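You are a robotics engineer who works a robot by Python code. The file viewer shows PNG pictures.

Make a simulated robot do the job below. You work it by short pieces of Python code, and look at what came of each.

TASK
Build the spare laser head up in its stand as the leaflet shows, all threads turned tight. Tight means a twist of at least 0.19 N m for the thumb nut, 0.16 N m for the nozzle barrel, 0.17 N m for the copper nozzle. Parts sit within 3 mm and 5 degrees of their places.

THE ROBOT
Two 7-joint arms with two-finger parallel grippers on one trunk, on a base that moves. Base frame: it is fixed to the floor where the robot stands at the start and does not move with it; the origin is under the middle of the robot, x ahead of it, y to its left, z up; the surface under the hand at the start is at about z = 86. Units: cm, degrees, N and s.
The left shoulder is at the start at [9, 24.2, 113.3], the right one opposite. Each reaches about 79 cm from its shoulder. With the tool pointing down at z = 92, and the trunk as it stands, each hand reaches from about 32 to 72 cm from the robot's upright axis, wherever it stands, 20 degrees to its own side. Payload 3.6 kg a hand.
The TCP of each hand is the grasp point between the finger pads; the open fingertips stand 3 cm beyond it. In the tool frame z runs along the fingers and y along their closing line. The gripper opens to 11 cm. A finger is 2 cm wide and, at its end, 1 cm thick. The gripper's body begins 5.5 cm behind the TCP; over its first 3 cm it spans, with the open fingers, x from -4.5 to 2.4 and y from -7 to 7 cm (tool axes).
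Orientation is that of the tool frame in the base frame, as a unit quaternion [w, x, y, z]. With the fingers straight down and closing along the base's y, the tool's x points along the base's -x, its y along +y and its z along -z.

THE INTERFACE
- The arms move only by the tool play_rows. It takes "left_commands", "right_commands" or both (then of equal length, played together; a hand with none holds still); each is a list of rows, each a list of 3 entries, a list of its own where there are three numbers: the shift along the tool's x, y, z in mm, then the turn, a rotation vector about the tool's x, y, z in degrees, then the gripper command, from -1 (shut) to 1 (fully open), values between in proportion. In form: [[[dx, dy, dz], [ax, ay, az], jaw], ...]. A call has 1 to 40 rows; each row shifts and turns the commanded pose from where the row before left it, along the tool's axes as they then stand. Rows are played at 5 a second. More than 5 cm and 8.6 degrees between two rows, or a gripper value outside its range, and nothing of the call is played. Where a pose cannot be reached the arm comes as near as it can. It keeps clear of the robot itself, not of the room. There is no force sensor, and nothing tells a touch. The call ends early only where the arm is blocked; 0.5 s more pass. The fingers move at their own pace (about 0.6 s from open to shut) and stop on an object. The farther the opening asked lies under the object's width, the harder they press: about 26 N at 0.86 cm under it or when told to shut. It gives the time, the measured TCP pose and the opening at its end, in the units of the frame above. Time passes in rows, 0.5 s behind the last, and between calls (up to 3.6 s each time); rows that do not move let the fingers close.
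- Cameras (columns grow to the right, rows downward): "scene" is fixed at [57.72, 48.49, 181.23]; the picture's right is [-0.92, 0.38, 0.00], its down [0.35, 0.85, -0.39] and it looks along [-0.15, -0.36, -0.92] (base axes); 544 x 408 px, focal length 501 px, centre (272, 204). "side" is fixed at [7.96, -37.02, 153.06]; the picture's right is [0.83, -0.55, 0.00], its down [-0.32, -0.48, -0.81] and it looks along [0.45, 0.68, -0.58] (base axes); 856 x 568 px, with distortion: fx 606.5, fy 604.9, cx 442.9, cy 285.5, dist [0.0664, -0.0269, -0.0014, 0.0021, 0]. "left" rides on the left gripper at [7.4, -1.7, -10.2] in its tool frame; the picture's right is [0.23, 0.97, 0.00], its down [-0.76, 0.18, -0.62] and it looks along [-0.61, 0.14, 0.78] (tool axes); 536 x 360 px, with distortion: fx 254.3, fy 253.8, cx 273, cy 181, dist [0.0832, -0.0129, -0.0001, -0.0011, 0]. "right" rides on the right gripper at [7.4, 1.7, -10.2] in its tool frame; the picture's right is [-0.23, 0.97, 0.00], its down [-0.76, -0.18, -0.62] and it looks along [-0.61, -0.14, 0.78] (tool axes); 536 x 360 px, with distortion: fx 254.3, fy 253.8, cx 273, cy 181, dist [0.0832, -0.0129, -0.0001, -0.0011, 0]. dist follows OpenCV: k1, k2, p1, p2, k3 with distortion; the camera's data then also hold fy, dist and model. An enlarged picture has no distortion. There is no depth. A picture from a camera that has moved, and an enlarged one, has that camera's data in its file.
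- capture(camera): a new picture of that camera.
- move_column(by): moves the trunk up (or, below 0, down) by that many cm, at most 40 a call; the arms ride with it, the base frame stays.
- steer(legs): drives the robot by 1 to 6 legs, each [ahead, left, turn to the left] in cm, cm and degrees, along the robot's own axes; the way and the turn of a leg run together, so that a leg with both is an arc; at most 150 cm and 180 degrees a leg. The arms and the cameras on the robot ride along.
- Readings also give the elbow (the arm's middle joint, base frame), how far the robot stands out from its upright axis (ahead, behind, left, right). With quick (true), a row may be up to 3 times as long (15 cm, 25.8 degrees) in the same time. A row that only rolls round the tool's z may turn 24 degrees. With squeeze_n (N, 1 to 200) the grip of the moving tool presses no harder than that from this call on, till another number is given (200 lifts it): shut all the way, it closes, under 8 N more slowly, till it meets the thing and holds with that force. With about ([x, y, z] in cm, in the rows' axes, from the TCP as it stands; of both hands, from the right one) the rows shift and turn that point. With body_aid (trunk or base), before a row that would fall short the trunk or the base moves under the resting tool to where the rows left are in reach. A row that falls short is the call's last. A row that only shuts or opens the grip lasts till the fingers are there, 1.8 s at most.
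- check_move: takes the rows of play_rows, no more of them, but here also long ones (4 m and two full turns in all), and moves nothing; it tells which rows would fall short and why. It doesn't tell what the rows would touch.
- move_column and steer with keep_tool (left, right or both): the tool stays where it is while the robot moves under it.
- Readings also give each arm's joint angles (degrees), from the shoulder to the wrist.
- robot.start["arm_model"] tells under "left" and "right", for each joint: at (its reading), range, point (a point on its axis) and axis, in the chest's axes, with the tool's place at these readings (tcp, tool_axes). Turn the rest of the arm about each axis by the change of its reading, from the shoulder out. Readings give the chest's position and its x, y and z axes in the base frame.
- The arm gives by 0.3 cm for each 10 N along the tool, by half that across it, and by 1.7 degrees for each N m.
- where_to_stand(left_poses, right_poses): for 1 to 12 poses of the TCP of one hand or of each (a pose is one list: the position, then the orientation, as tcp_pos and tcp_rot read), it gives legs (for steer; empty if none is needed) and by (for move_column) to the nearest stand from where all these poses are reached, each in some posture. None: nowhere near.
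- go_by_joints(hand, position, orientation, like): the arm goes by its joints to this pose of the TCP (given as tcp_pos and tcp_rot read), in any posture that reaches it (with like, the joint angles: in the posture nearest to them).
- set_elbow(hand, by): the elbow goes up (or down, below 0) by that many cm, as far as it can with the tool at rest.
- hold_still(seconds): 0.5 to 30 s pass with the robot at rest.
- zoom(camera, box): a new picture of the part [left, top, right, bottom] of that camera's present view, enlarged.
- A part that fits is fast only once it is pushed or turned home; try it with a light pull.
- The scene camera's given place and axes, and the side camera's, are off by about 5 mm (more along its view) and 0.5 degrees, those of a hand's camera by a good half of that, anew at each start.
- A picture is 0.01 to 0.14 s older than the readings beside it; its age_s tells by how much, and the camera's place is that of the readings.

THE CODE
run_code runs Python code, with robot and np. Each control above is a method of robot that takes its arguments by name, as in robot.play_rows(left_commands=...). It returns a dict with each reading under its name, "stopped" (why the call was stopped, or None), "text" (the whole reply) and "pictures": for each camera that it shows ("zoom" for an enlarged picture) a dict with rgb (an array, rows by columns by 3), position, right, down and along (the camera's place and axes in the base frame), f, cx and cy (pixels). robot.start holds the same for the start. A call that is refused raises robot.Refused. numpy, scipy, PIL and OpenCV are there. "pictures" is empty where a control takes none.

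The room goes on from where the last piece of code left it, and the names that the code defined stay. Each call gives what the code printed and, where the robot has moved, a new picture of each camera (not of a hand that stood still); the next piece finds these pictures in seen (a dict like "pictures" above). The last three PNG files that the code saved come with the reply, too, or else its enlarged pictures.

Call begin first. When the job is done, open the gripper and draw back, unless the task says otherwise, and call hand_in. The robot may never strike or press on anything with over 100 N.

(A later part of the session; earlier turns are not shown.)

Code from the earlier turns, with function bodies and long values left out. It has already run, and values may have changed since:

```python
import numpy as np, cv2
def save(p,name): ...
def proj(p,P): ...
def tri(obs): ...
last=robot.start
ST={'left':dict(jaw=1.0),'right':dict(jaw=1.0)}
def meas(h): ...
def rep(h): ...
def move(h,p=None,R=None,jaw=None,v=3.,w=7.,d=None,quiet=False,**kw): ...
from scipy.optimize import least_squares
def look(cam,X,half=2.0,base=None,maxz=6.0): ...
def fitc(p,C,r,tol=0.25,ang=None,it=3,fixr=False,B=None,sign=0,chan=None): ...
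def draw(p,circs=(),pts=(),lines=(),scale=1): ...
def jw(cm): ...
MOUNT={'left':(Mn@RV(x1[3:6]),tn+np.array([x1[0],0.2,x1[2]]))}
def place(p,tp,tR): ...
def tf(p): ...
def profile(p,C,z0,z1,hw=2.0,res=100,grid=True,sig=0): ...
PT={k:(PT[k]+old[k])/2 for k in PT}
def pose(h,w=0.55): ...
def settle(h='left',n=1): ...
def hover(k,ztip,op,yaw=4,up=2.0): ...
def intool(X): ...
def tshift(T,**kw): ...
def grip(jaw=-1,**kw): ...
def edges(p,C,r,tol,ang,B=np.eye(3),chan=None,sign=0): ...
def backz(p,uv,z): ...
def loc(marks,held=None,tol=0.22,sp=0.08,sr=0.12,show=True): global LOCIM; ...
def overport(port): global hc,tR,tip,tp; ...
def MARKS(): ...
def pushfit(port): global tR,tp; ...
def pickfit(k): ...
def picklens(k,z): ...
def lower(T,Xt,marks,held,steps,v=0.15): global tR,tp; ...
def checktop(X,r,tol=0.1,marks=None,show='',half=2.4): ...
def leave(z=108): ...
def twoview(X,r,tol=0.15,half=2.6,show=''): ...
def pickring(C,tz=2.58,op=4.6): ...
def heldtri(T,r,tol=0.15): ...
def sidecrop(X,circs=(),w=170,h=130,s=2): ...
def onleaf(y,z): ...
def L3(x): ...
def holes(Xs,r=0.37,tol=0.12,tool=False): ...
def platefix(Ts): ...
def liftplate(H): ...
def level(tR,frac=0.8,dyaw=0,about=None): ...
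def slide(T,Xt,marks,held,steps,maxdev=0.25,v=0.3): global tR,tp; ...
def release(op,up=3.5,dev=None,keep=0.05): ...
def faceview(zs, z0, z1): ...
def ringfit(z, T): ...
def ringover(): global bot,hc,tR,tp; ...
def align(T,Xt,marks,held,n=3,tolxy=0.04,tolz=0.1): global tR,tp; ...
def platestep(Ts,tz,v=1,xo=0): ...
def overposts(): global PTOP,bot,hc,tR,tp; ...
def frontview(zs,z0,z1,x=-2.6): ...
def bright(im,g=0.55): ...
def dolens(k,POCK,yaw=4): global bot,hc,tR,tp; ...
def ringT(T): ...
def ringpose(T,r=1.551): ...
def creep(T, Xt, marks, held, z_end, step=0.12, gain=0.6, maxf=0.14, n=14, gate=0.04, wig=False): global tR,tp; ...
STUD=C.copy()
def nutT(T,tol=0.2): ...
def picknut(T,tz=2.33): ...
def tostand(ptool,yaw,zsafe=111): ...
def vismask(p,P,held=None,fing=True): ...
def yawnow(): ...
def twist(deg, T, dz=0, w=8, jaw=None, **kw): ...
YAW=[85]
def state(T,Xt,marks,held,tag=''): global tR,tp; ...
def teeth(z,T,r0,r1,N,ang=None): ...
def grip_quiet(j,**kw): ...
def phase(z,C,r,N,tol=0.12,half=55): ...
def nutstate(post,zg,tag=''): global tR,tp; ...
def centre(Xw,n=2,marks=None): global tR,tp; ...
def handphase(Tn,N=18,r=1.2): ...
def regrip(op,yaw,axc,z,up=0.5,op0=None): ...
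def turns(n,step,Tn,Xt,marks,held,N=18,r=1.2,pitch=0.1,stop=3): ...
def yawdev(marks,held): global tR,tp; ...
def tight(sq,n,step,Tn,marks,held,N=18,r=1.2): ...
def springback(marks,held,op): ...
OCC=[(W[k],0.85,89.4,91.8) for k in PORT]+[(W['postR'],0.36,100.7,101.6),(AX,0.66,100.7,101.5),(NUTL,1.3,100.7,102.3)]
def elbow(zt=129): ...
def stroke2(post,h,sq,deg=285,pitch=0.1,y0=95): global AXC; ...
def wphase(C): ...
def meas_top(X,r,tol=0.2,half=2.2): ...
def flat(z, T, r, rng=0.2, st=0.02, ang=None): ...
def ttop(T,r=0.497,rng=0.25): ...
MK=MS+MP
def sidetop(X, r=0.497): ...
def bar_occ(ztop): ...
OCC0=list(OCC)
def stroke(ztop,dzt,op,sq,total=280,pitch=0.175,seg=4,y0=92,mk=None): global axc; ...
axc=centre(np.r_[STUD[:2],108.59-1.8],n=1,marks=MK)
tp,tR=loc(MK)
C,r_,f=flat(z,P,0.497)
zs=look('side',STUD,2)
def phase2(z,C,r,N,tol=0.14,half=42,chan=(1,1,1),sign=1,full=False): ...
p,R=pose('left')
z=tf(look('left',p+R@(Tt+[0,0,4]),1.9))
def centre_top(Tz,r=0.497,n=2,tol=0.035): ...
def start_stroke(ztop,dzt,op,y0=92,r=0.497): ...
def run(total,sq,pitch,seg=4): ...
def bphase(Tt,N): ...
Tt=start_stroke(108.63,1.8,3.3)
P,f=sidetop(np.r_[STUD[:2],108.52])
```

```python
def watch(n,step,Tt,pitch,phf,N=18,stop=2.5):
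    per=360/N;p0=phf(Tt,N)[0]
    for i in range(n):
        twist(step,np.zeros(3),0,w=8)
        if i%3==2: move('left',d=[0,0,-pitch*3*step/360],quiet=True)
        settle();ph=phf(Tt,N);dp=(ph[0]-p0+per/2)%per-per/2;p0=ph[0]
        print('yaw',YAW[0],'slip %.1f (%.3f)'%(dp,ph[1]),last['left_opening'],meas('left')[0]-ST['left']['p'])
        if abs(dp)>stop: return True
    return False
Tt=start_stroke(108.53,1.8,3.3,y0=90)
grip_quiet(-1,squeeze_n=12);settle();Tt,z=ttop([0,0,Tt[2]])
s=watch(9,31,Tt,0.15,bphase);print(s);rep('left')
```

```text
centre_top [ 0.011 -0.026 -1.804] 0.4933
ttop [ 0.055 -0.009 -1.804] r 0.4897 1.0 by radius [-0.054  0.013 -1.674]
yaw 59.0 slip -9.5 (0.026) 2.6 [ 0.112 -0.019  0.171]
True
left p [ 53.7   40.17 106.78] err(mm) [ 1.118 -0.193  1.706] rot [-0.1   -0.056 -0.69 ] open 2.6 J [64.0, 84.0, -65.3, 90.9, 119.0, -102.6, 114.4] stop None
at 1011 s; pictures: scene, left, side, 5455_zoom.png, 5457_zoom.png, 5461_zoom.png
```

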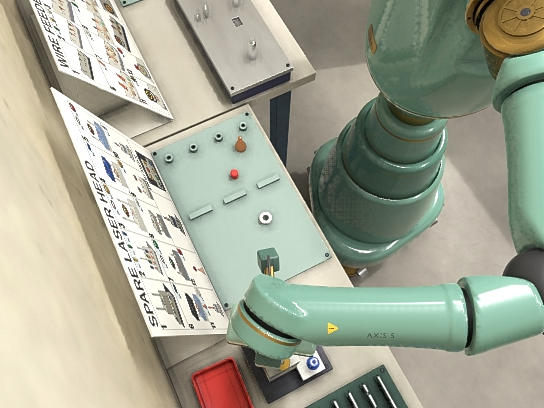

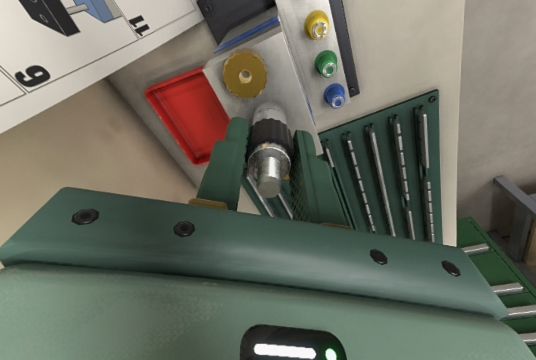

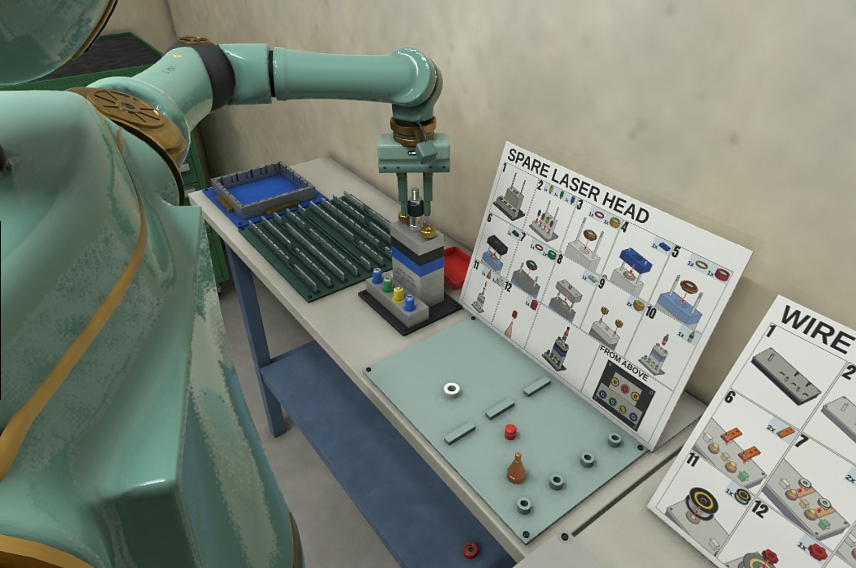

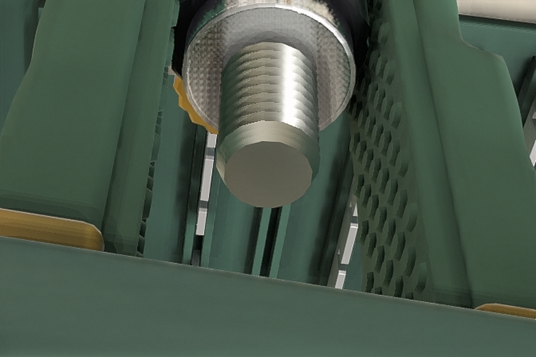

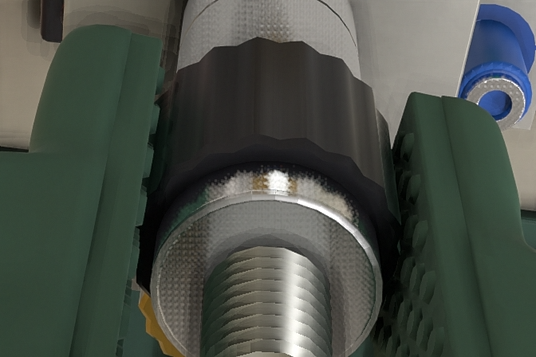

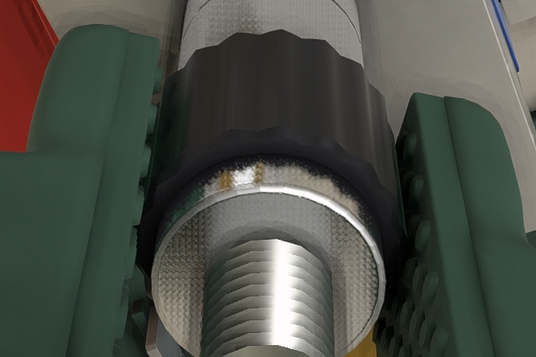

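```python
def tight2(sq,n,step,Tt,phf,marks,held=None,N=18):
    grip_quiet(-1,squeeze_n=sq);settle();p0=phf(Tt,N)[0];per=360/N;tot=0
    print('y0 %.2f'%yawdev(marks,held))
    for i in range(n):
        twist(step,np.zeros(3),0,w=3.5);settle();ph=phf(Tt,N);dp=(ph[0]-p0+step/2+per/2)%per-per/2-step/2;p0=ph[0]
        y=yawdev(marks,held);tot+=step+dp
        print('sq',sq,'yaw',YAW[0],'slip %.1f of %.0f'%(-dp,step),'part turned %.1f'%tot,'windup %.2f'%y,'op',last['left_opening'],'amp %.3f'%ph[1],'tcp',tp)
    return y
tight2(12,4,6,Tt,bphase,MK)
zs=look('side',STUD,2);save(profile(zs,STUD,99.3,103,hw=2.5,res=180),'r1.png')
tp,tR=loc(MK);z=place(look('left',np.r_[STUD[:2],101],1.5),tp,tR);save(draw(z,[(np.r_[STUD[:2],100.75],1.1)],scale=2),'r2.png')
```

```text
y0 -0.52
sq 12 yaw 53.0 slip 6.4 of 6 part turned -0.4 windup -0.35 op 2.52 amp 0.027 tcp [ 53.428  40.17  106.752]
sq 12 yaw 47.0 slip 5.7 of 6 part turned -0.1 windup -0.02 op 2.55 amp 0.026 tcp [ 53.432  40.166 106.737]
sq 12 yaw 41.0 slip 6.0 of 6 part turned -0.1 windup -0.29 op 2.6 amp 0.026 tcp [ 53.448  40.167 106.745]
sq 12 yaw 35.0 slip 6.2 of 6 part turned -0.2 windup -0.46 op 2.6 amp 0.027 tcp [ 53.452  40.167 106.743]
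loc [ 53.535  40.142 106.722] d [-0.049 -0.053  0.03  -0.102 -0.363 -0.147] n 338 med mm 0.09 dev from cmd mm [-0.53  -0.474  1.129]
at 1016 s; pictures: scene, left, side, r1.png, r2.png
```

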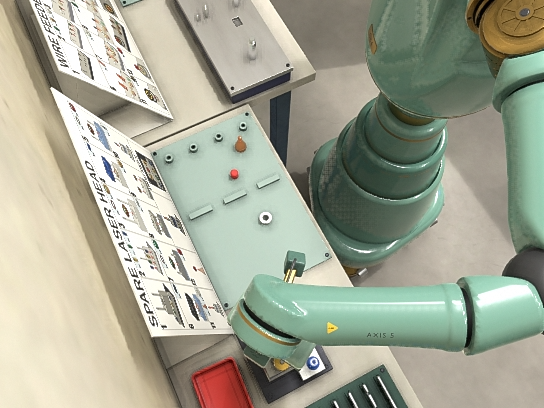

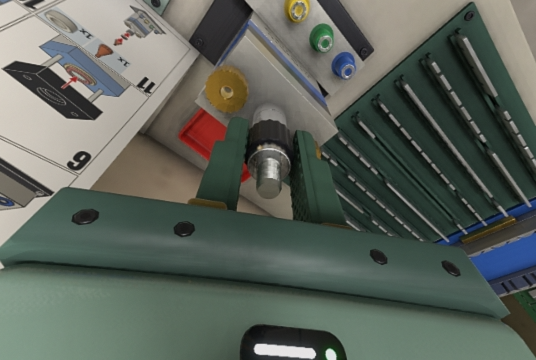

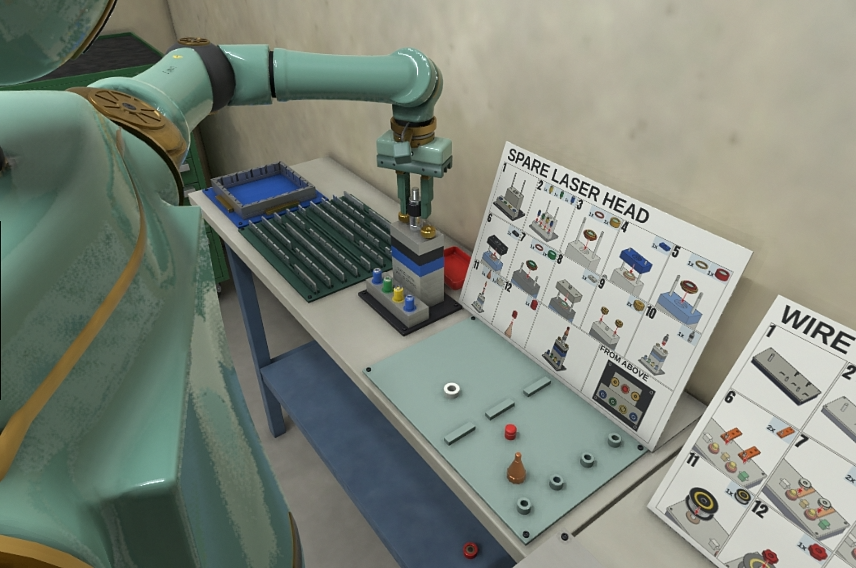

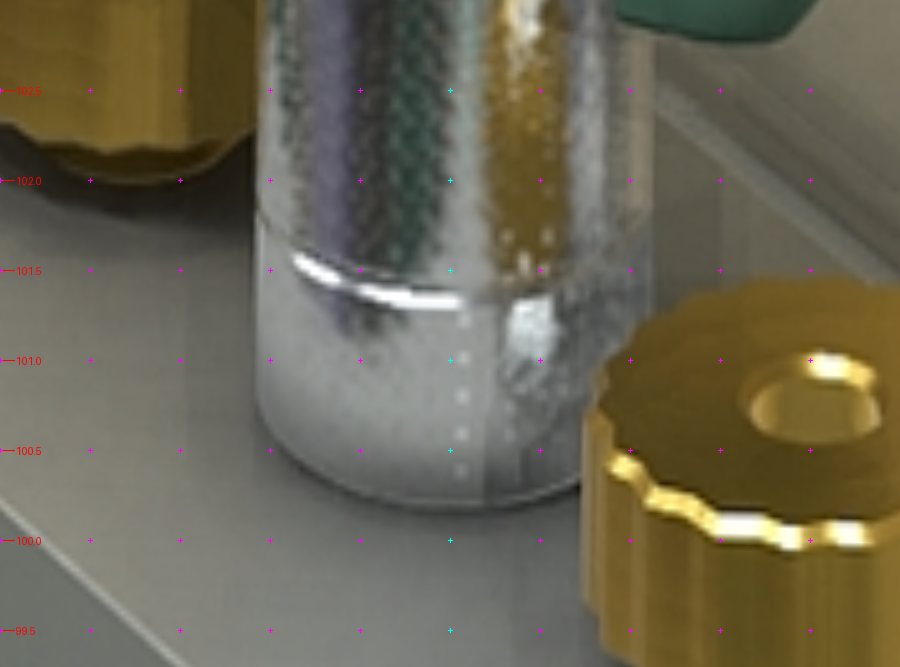

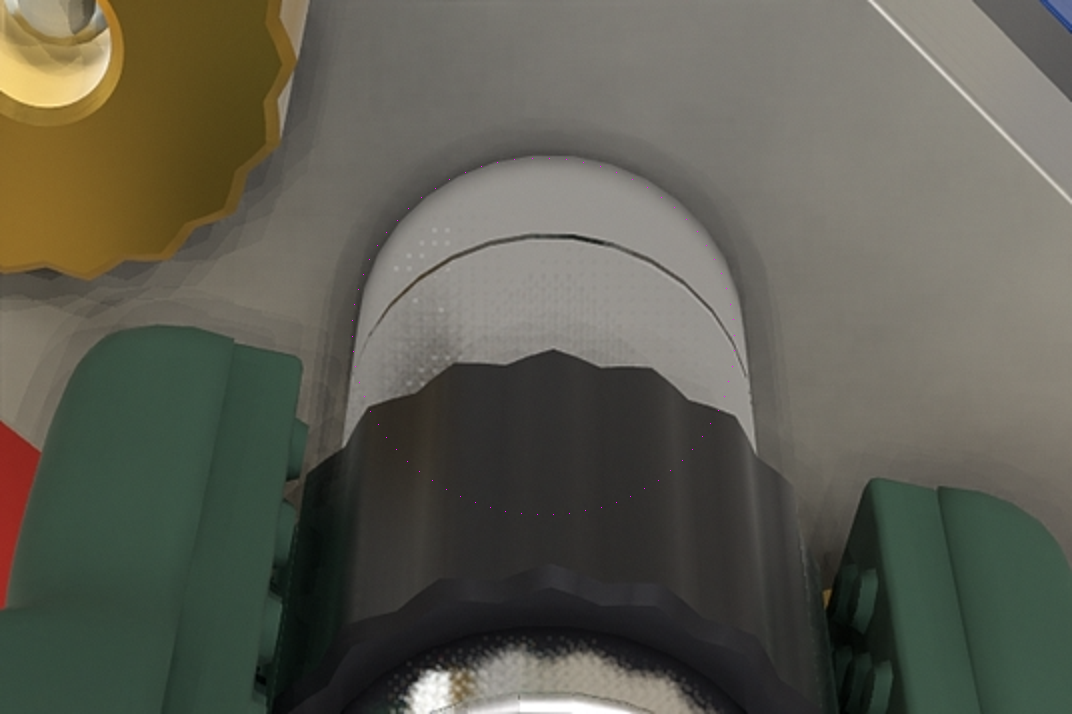

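```python
y=tight2(20,9,4,Tt,bphase,MK)
```

```text
y0 -0.44
sq 20 yaw 31.0 slip 4.5 of 4 part turned -0.5 windup -0.38 op 2.59 amp 0.023 tcp [ 53.394  40.131 106.74 ]
sq 20 yaw 27.0 slip 3.3 of 4 part turned 0.2 windup -0.08 op 2.61 amp 0.027 tcp [ 53.463  40.165 106.741]
sq 20 yaw 23.0 slip 3.8 of 4 part turned 0.5 windup -0.22 op 2.58 amp 0.027 tcp [ 53.498  40.186 106.753]
sq 20 yaw 19.0 slip 4.7 of 4 part turned -0.3 windup -0.74 op 2.55 amp 0.027 tcp [ 53.464  40.18  106.726]
sq 20 yaw 15.0 slip 4.0 of 4 part turned -0.3 windup -0.47 op 2.49 amp 0.026 tcp [ 53.421  40.17  106.751]
sq 20 yaw 11.0 slip 1.7 of 4 part turned 2.0 windup -0.04 op 2.53 amp 0.025 tcp [ 53.425  40.141 106.742]
sq 20 yaw 7.0 slip 0.7 of 4 part turned 5.2 windup -0.35 op 2.53 amp 0.024 tcp [ 53.412  40.15  106.74 ]
sq 20 yaw 3.0 slip 4.4 of 4 part turned 4.8 windup -0.27 op 2.54 amp 0.019 tcp [ 53.382  40.155 106.721]
sq 20 yaw -1.0 slip 3.7 of 4 part turned 5.1 windup -0.06 op 2.59 amp 0.023 tcp [ 53.449  40.176 106.735]
at 1027 s; pictures: scene, left, side, 5642_zoom.png, 5643_zoom.png, 5644_zoom.png
```

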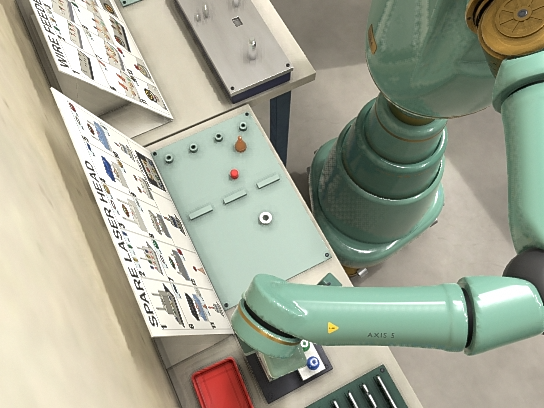

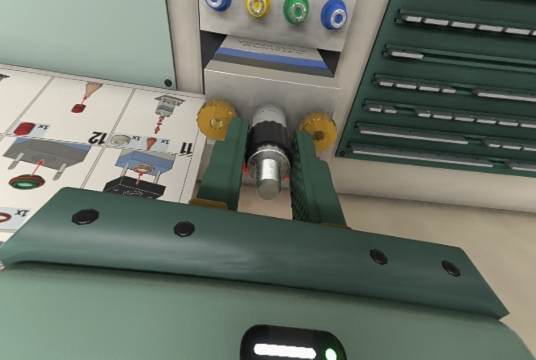

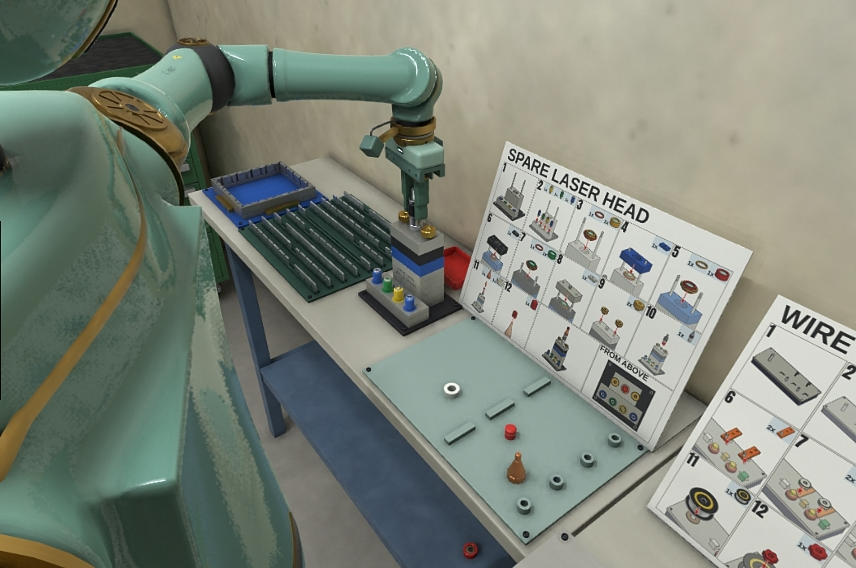

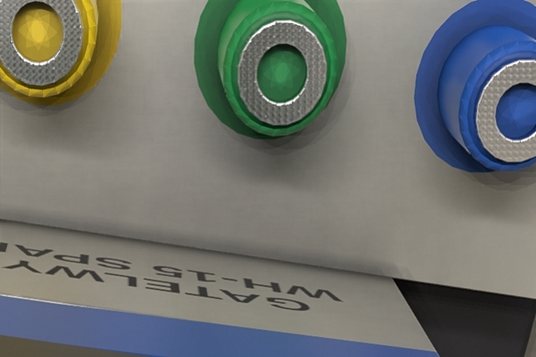

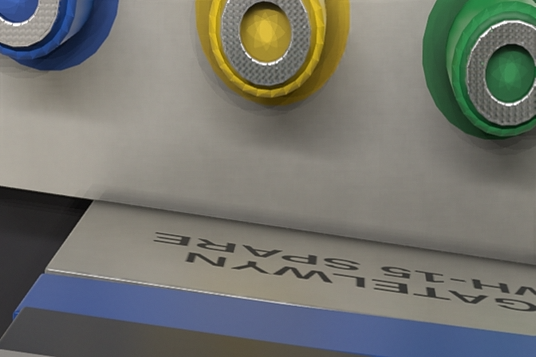

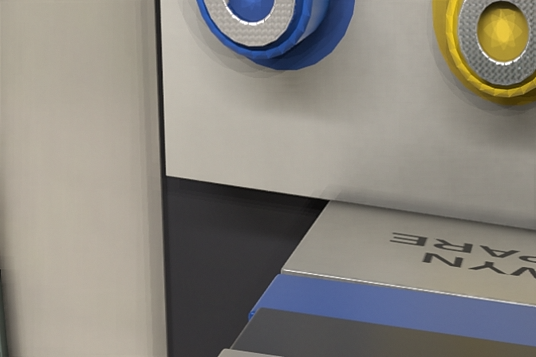

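```python
y=tight2(200,8,4,Tt,bphase,MK)
```

```text
y0 -0.08
sq 200 yaw -5.0 slip 3.8 of 4 part turned 0.2 windup -0.04 op 2.56 amp 0.024 tcp [ 53.486  40.168 106.741]
sq 200 yaw -9.0 slip 3.8 of 4 part turned 0.4 windup 0.11 op 2.59 amp 0.025 tcp [ 53.502  40.166 106.725]
sq 200 yaw -13.0 slip 4.0 of 4 part turned 0.4 windup 0.06 op 2.6 amp 0.026 tcp [ 53.536  40.162 106.713]
sq 200 yaw -17.0 slip 4.5 of 4 part turned -0.1 windup -0.14 op 2.58 amp 0.024 tcp [ 53.52   40.147 106.71 ]
sq 200 yaw -21.0 slip 3.5 of 4 part turned 0.4 windup 0.01 op 2.54 amp 0.026 tcp [ 53.574  40.114 106.692]
sq 200 yaw -25.0 slip 4.5 of 4 part turned -0.1 windup -0.38 op 2.51 amp 0.025 tcp [ 53.571  40.1   106.701]
sq 200 yaw -29.0 slip 3.0 of 4 part turned 0.9 windup 0.43 op 2.5 amp 0.026 tcp [ 53.574  40.099 106.692]
sq 200 yaw -33.0 slip 3.6 of 4 part turned 1.3 windup 0.43 op 2.56 amp 0.027 tcp [ 53.618  40.101 106.696]
at 1036 s; pictures: scene, left, side, 5754_zoom.png, 5755_zoom.png, 5756_zoom.png
```

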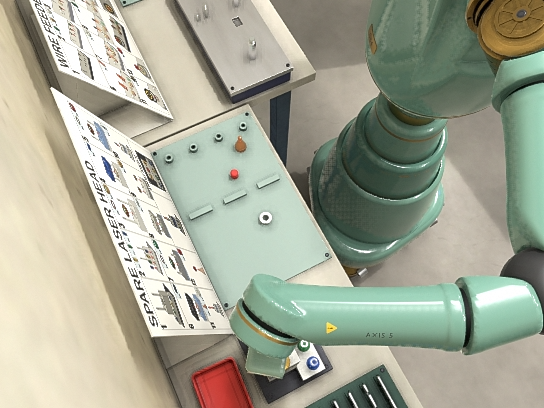

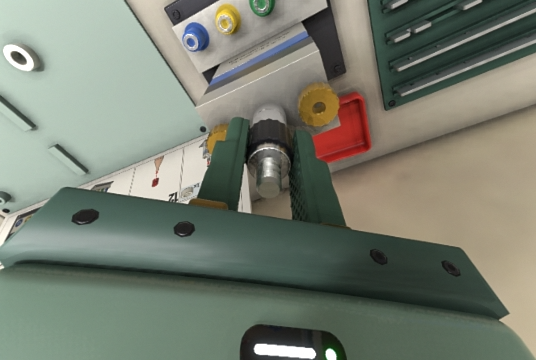

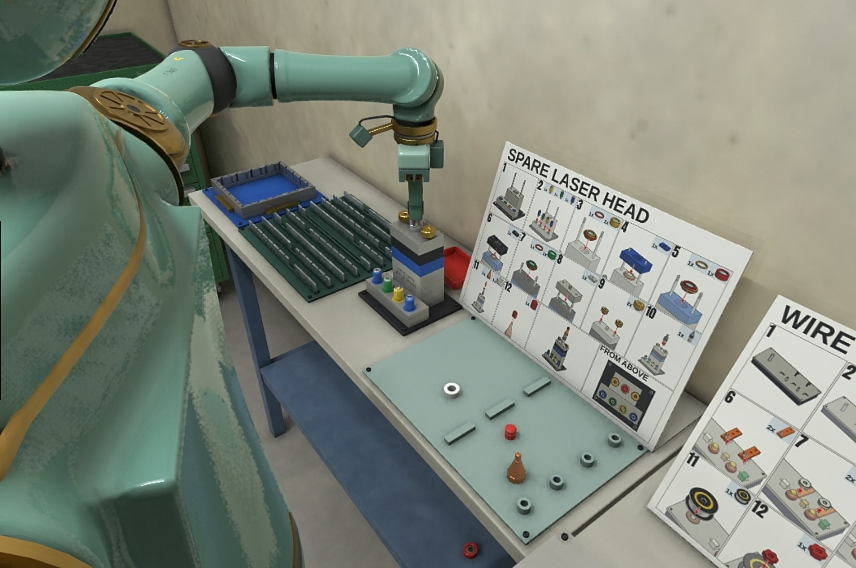

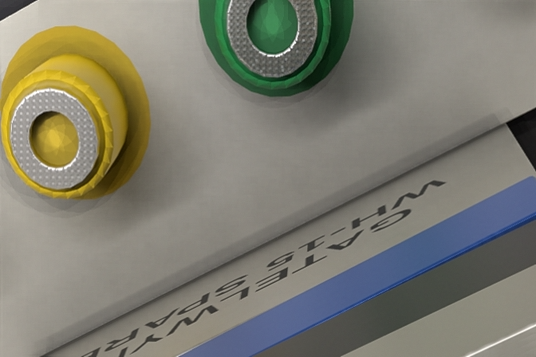

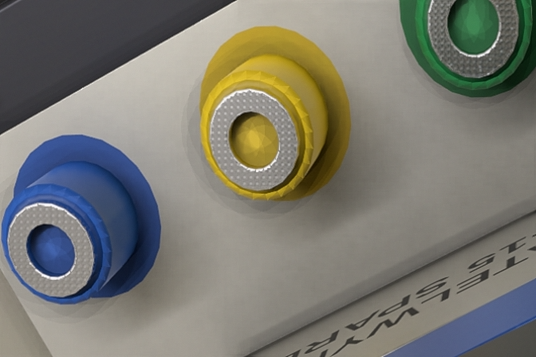

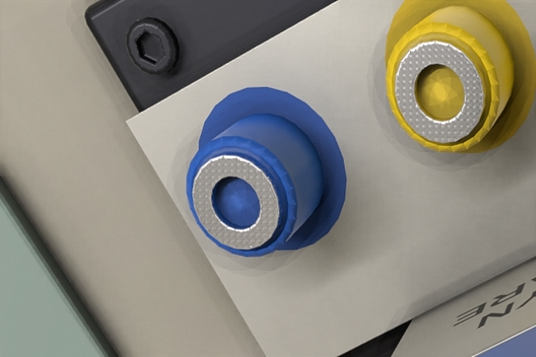

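```python
springback(MK,None,3.3)
twist(YAW[0]-45,np.zeros(3),0,w=20);settle()
move('left',np.r_[ST['left']['p'][:2],113],v=1.5,quiet=True);settle();elbow();rep('left')
P,f=sidetop(np.r_[STUD[:2],108.52]);print(P,f)
OCC[:]=OCC0+bar_occ(108.52)
res=[]
for yw in (45,-30):
    if yw!=YAW[0]: twist(YAW[0]-yw,np.zeros(3),0,w=15);settle()
    tp,tR=loc(MK);z=place(look('left',P,2),tp,tR);C,r_,f=flat(z,P,0.497);zs=look('side',P,2);t=tri([(z,*proj(z,C)),(zs,*proj(zs,P))]);print(C,r_,t);res.append(t[0])
    save(draw(z,[(C,0.497),(C-[0,0,1.85],1.1)],scale=2),'r2.png')
zs=look('side',STUD+[0,0,3],2);save(profile(zs,STUD,99.5,109.5,hw=2,res=90),'r1.png')
```

```text
springback 1.021 deg -> 0.60 Nm shift mm [-0.343  0.046  0.052]
left p [ 53.66  40.31 113.  ] err(mm) [0.718 1.207 0.   ] rot [-0.044  0.106 -0.695] open 3.34 J [69.0, 84.3, -57.8, 91.5, 129.2, -120.6, 109.7] stop None
[ 53.637  40.126 108.528] 1.0
loc [ 53.446  40.228 113.042] d [-0.182 -0.028  0.042 -0.128 -0.284 -0.193] n 340 med mm 0.098 dev from cmd mm [-1.42   0.388  0.42 ]
[ 53.484  40.109 108.528] 0.4941954602625878 (array([ 53.524,  40.057, 108.583]), [0.06254267882385499, 0.06254267882387121])
loc [ 53.557  40.106 113.034] d [-0.082 -0.067  0.028 -0.007 -0.086 -0.105] n 276 med mm 0.056 dev from cmd mm [-0.313 -0.828  0.336]
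[ 53.571  40.108 108.528] 0.49406812697820696 (array([ 53.596,  40.101, 108.535]), [0.02639276051363982, 0.02639276051361595])
at 1042 s; pictures: scene, left, side, r2.png, r1.png
```

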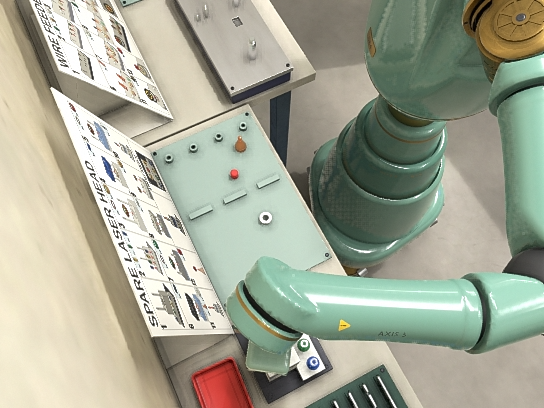

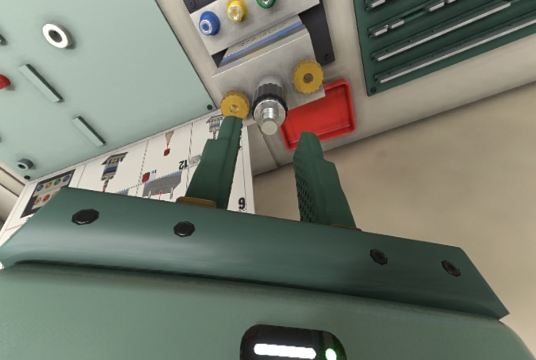

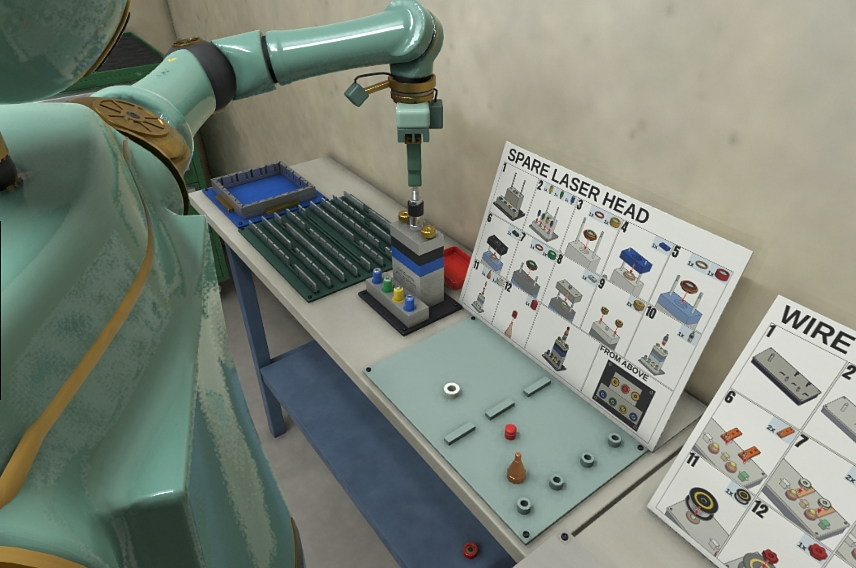

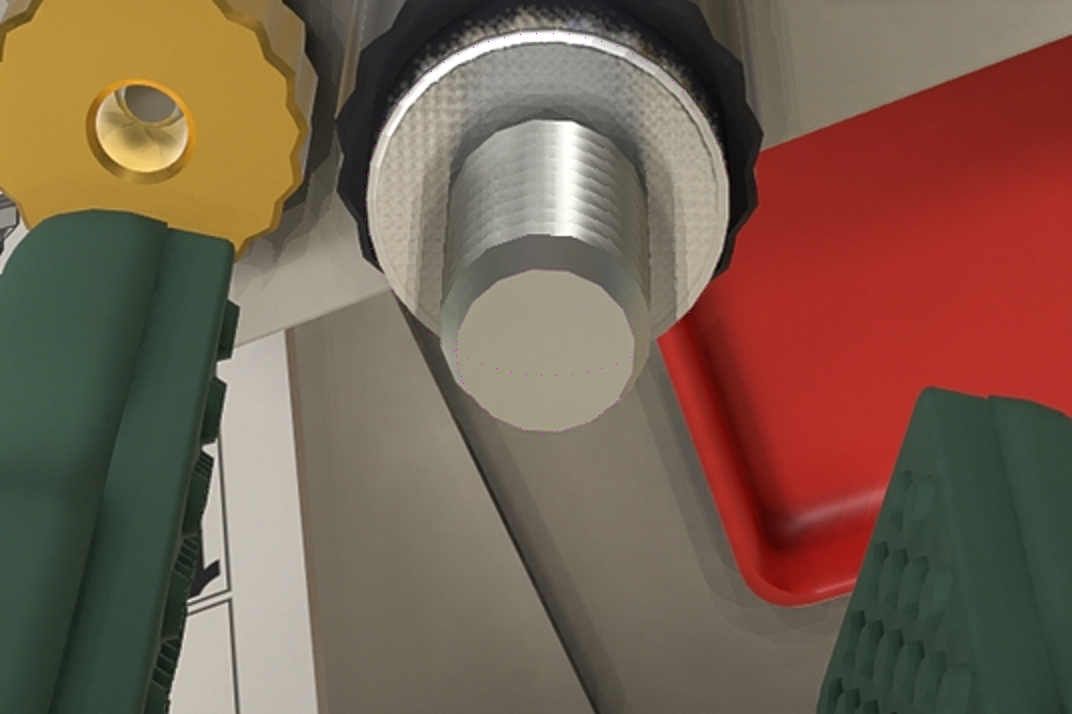

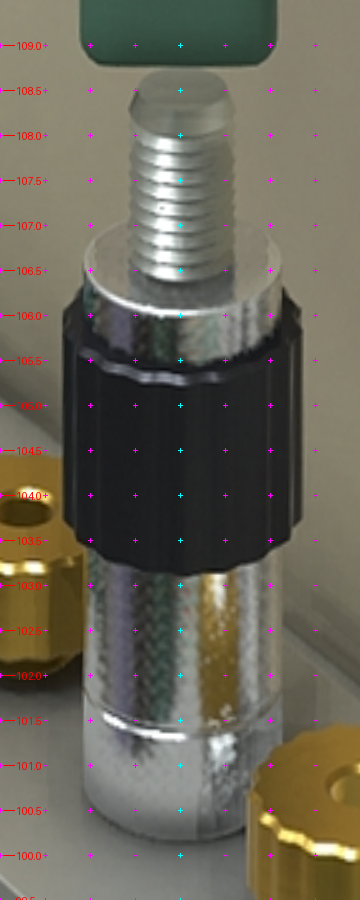

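```python
BT=np.array([53.615,40.12,108.53])
leave(114);elbow()
hover('ceramic',86.7,3.6,yaw=4,up=2.5)
X=PT['ceramic'];z=look('left',X,2);zs=look('side',X,2);obs=[]
for q in (z,zs):
    C,r_,f=fitc(q,X,0.68,0.2);print(C,r_,f);obs.append((q,*proj(q,C)))
C,e=tri(obs);print(C,e,intool(C))
save(draw(z,[(C,0.68),(C,1.2),(C-[0,0,1],1.2)],scale=2),'r1.png');save(profile(zs,C,85,89,hw=2,res=150),'r2.png')
```

```text
elbow [29.42, 47.48, 128.44] [86.3, 78.2, -73.2, 114.5, 134.6, -122.7, 99.6]
left p [44.54 16.36 92.2 ] err(mm) [-4.24   0.778  0.   ] rot [ 0.123 -0.225 -0.331] open 3.62 J [60.8, 61.6, -83.3, 114.4, 92.6, -90.7, 103.0] stop None
[44.883 16.192 87.499] 0.6474826690750853 0.9916666666666667
[44.973 16.257 87.499] 0.6552177838800534 0.6416666666666667
[44.886 16.182 87.577] [0.037930820472417116, 0.03793082047244119] [-0.315 -0.208  4.624]
at 1051 s; pictures: scene, left, side, r1.png, r2.png
```

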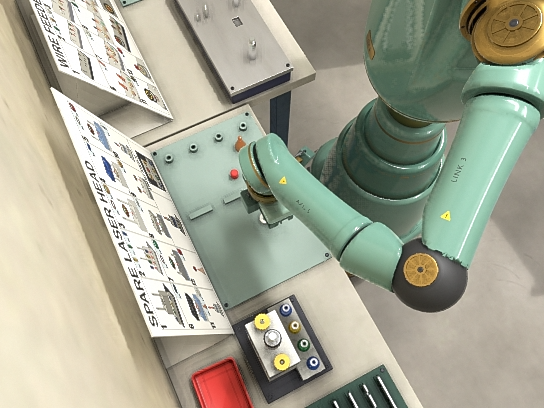

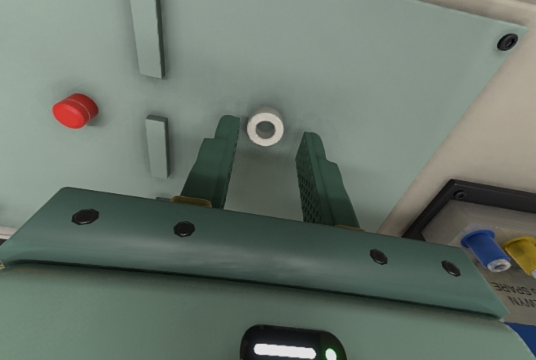

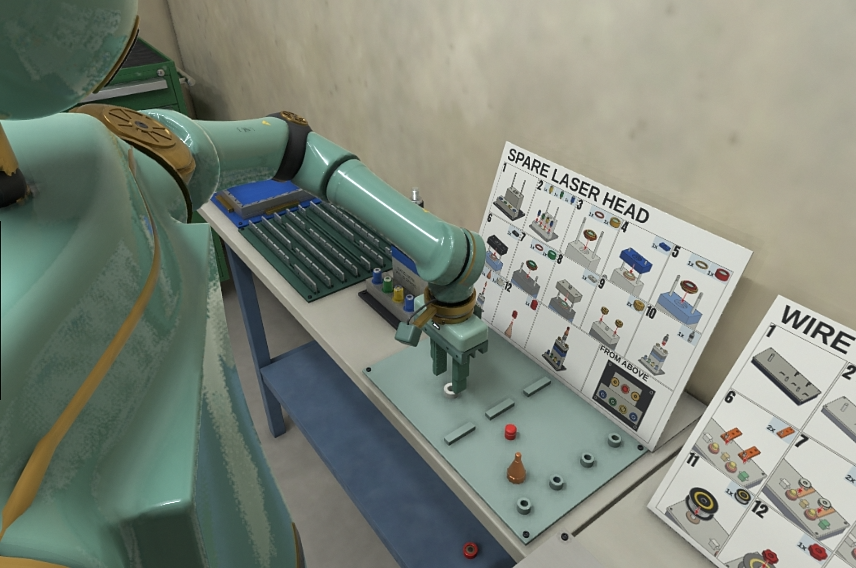

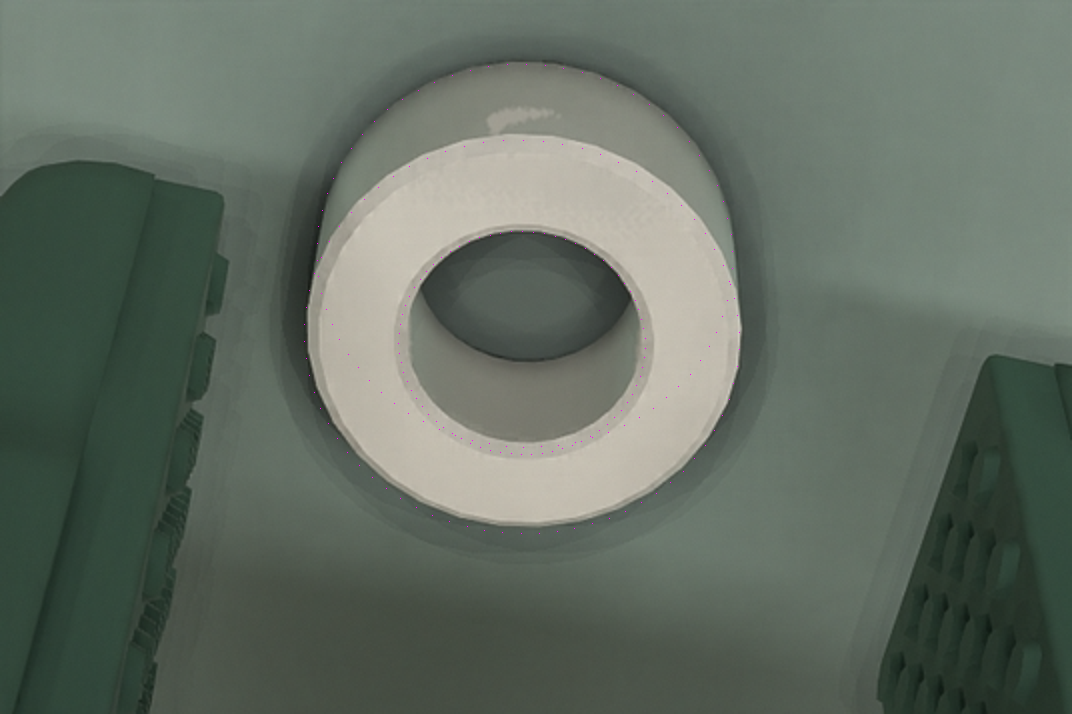

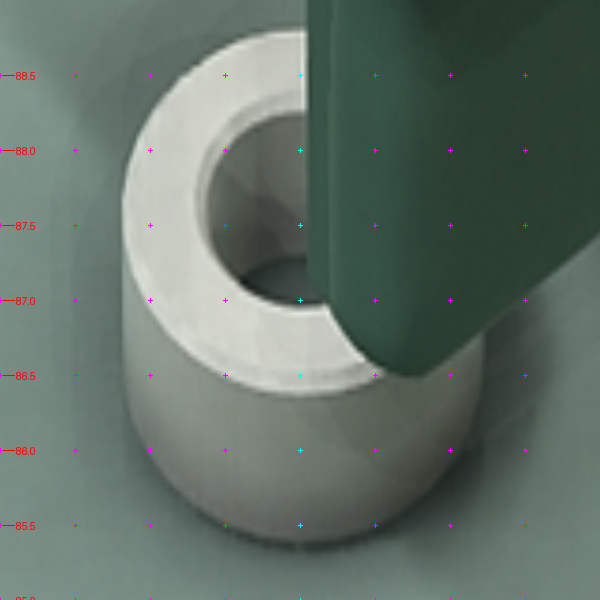

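```python
def ringT(Tz,T0=(0,0),tol=0.3):
    p,R=pose('left');T=np.r_[T0,Tz];z=tf(look('left',p+R@T,1.8))
    C,r_,f=fitc(z,T,0.64,tol);C,r_,f=fitc(z,C,0.64,0.05)
    ang=np.r_[-50:51:3,130:231:3];C2,r2,f2=fitc(z,C,1.2,0.05,ang=ang)
    cam=MOUNT['left'][1];print('bore',C,round(r_,4),f,'outer',C2,round(r2,4),f2,'by radius',cam+(C2-cam)*1.2/r2);return C,z
Tc,z=ringT(4.68,(-0.3,-0.2))
tshift([Tc[0],Tc[1],1.5],v=0.8,quiet=True);settle();Tc,z=ringT(3.18)
tshift([Tc[0],Tc[1],0.95],v=0.5,quiet=True);settle();Tc,z=ringT(2.23);rep('left')
save(draw(z,[(Tc,0.64),(Tc,1.2)],scale=2),'r1.png');save(sidecrop(C),'r2.png')
```

```text
bore [-0.301 -0.2    4.68 ] 0.6467 1.0 outer [-0.302 -0.2    4.68 ] 1.1961 1.0 by radius [-0.327 -0.196  4.729]
bore [ 0.081 -0.031  3.18 ] 0.6439 1.0 outer [ 0.082 -0.031  3.18 ] 1.1917 1.0 by radius [ 0.031 -0.021  3.275]
bore [-0.073  0.101  2.23 ] 0.6488 1.0 outer [-0.074  0.101  2.23 ] 1.2015 1.0 by radius [-0.065  0.099  2.215]
left p [44.94 16.2  89.79] err(mm) [-2.595  1.329  0.4  ] rot [ 0.004 -0.115 -0.331] open 3.62 J [58.3, 59.4, -83.7, 110.7, 89.2, -87.7, 101.1] stop None
at 1053 s; pictures: scene, left, side, r1.png, r2.png
```

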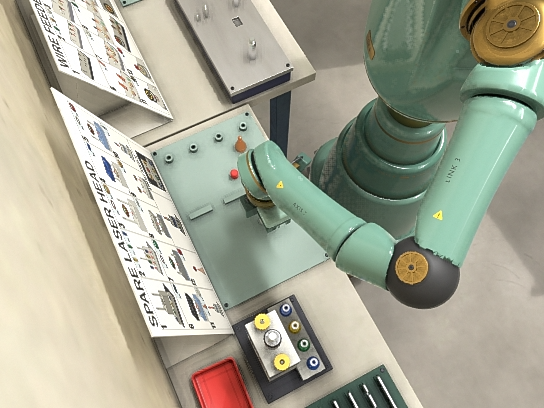

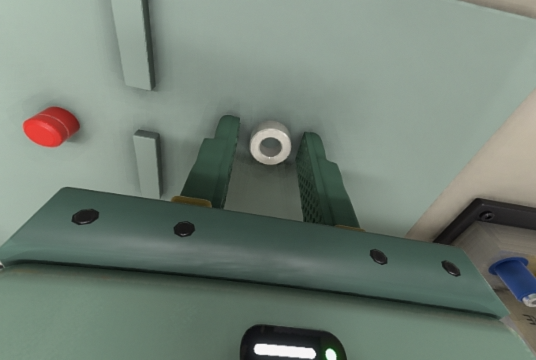

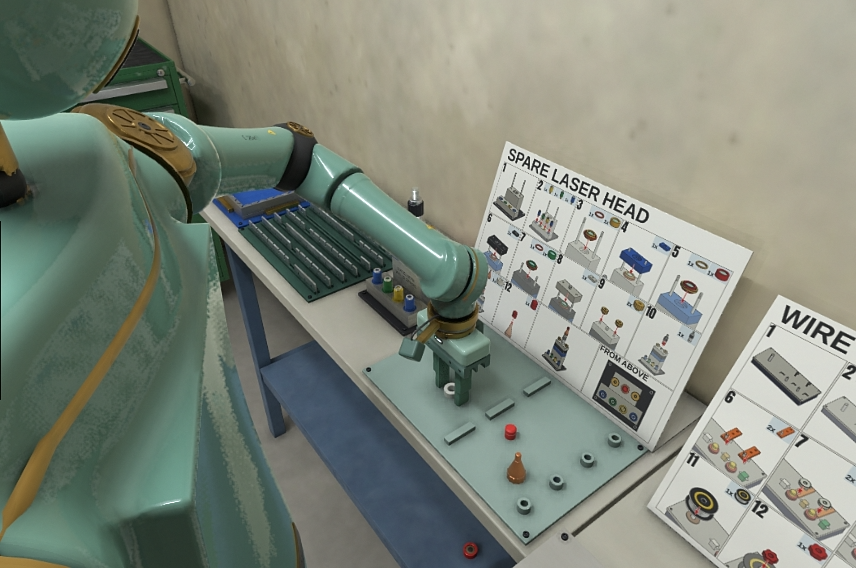

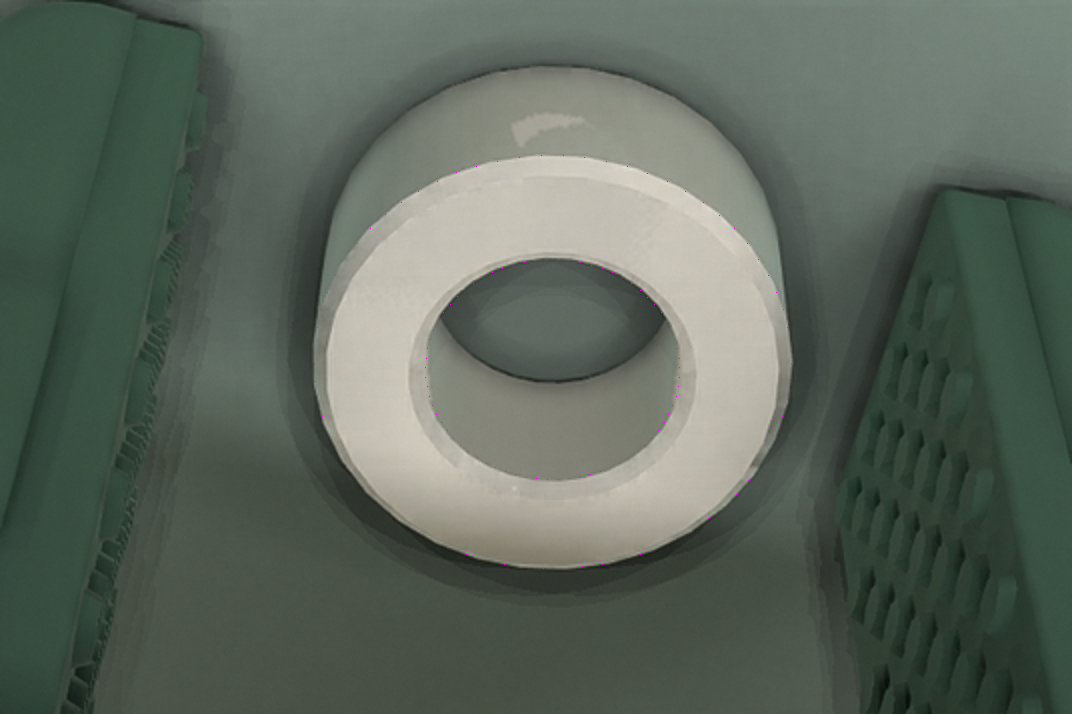

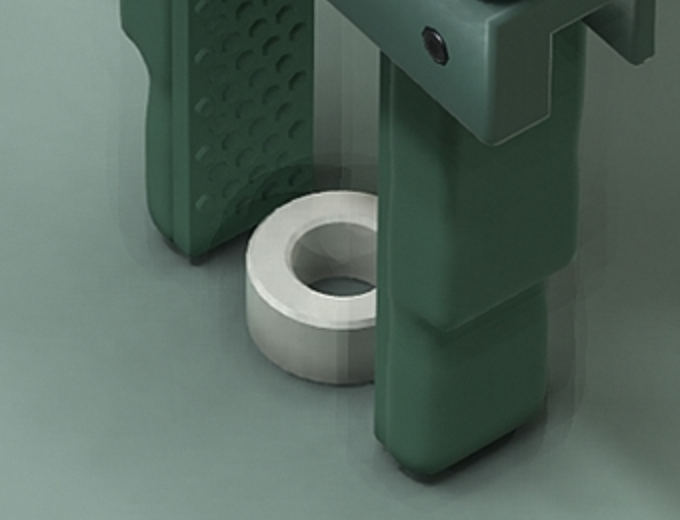

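```python
tshift([-0.04,0.06,0.03],quiet=True);settle()
grip_quiet(jw(2.9));grip_quiet(-1,squeeze_n=5);settle();grip(-1,squeeze_n=8)
Tc,z=ringT(2.2,tol=0.2)
move('left',d=[0,0,1.5],v=0.6,quiet=True);settle();Tc,z=ringT(2.2,tol=0.2)
move('left',d=[0,0,6],v=2,quiet=True)
assert last['left_opening']>2.1
tostand(np.r_[BT[:2],BT[2]+3.2+2.3],40,zsafe=115);YAW[0]=40;elbow()
Tc,z=ringT(2.2,tol=0.2)
heldC=[(Tc,1.25,2.1,3.25)]
tp,tR=loc(MK,heldC)
z=place(look('left',BT,2.6),tp,tR);save(draw(z,[(BT,0.497),(BT-[0,0,1.85],1.1),(tp+tR@Tc,1.2),(tp+tR@(Tc+[0,0,0.95]),1.2)],scale=2),'r1.png')
zs=look('side',BT+[0,0,1.5],2);save(profile(zs,BT,106,113,hw=2.5,res=130),'r2.png');print(tp+tR@Tc-BT)
```

```text
left p [44.98 16.15 89.72] err(mm) [-2.552  0.202  0.   ] rot [ 0.115  0.004 -0.331] open 2.32 J [58.3, 59.3, -83.6, 110.4, 89.3, -87.7, 100.8] stop None
bore [0.063 0.008 2.2  ] 0.6483 1.0 outer [0.064 0.007 2.2  ] 1.201 1.0 by radius [0.07  0.006 2.189]
bore [0.064 0.008 2.2  ] 0.6481 1.0 outer [0.064 0.007 2.2  ] 1.2009 1.0 by radius [0.069 0.005 2.19 ]
left p [ 53.65  40.29 113.99] err(mm) [ 0.35  1.7  -0.4 ] rot [-0.147  0.068 -0.739] open 2.32 J [87.6, 84.8, -74.8, 91.5, 132.2, -122.4, 105.9] stop None
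bore [0.063 0.008 2.2  ] 0.6479 1.0 outer [0.065 0.007 2.2  ] 1.1992 1.0 by radius [0.06  0.008 2.208]
loc [ 53.498  40.139 114.095] d [-0.136 -0.074  0.082 -0.166 -0.272 -0.092] n 319 med mm 0.093 dev from cmd mm [-1.172  0.191  0.651]
[-0.162 -0.025  3.365]
at 1066 s; pictures: scene, left, side, r1.png, r2.png
```

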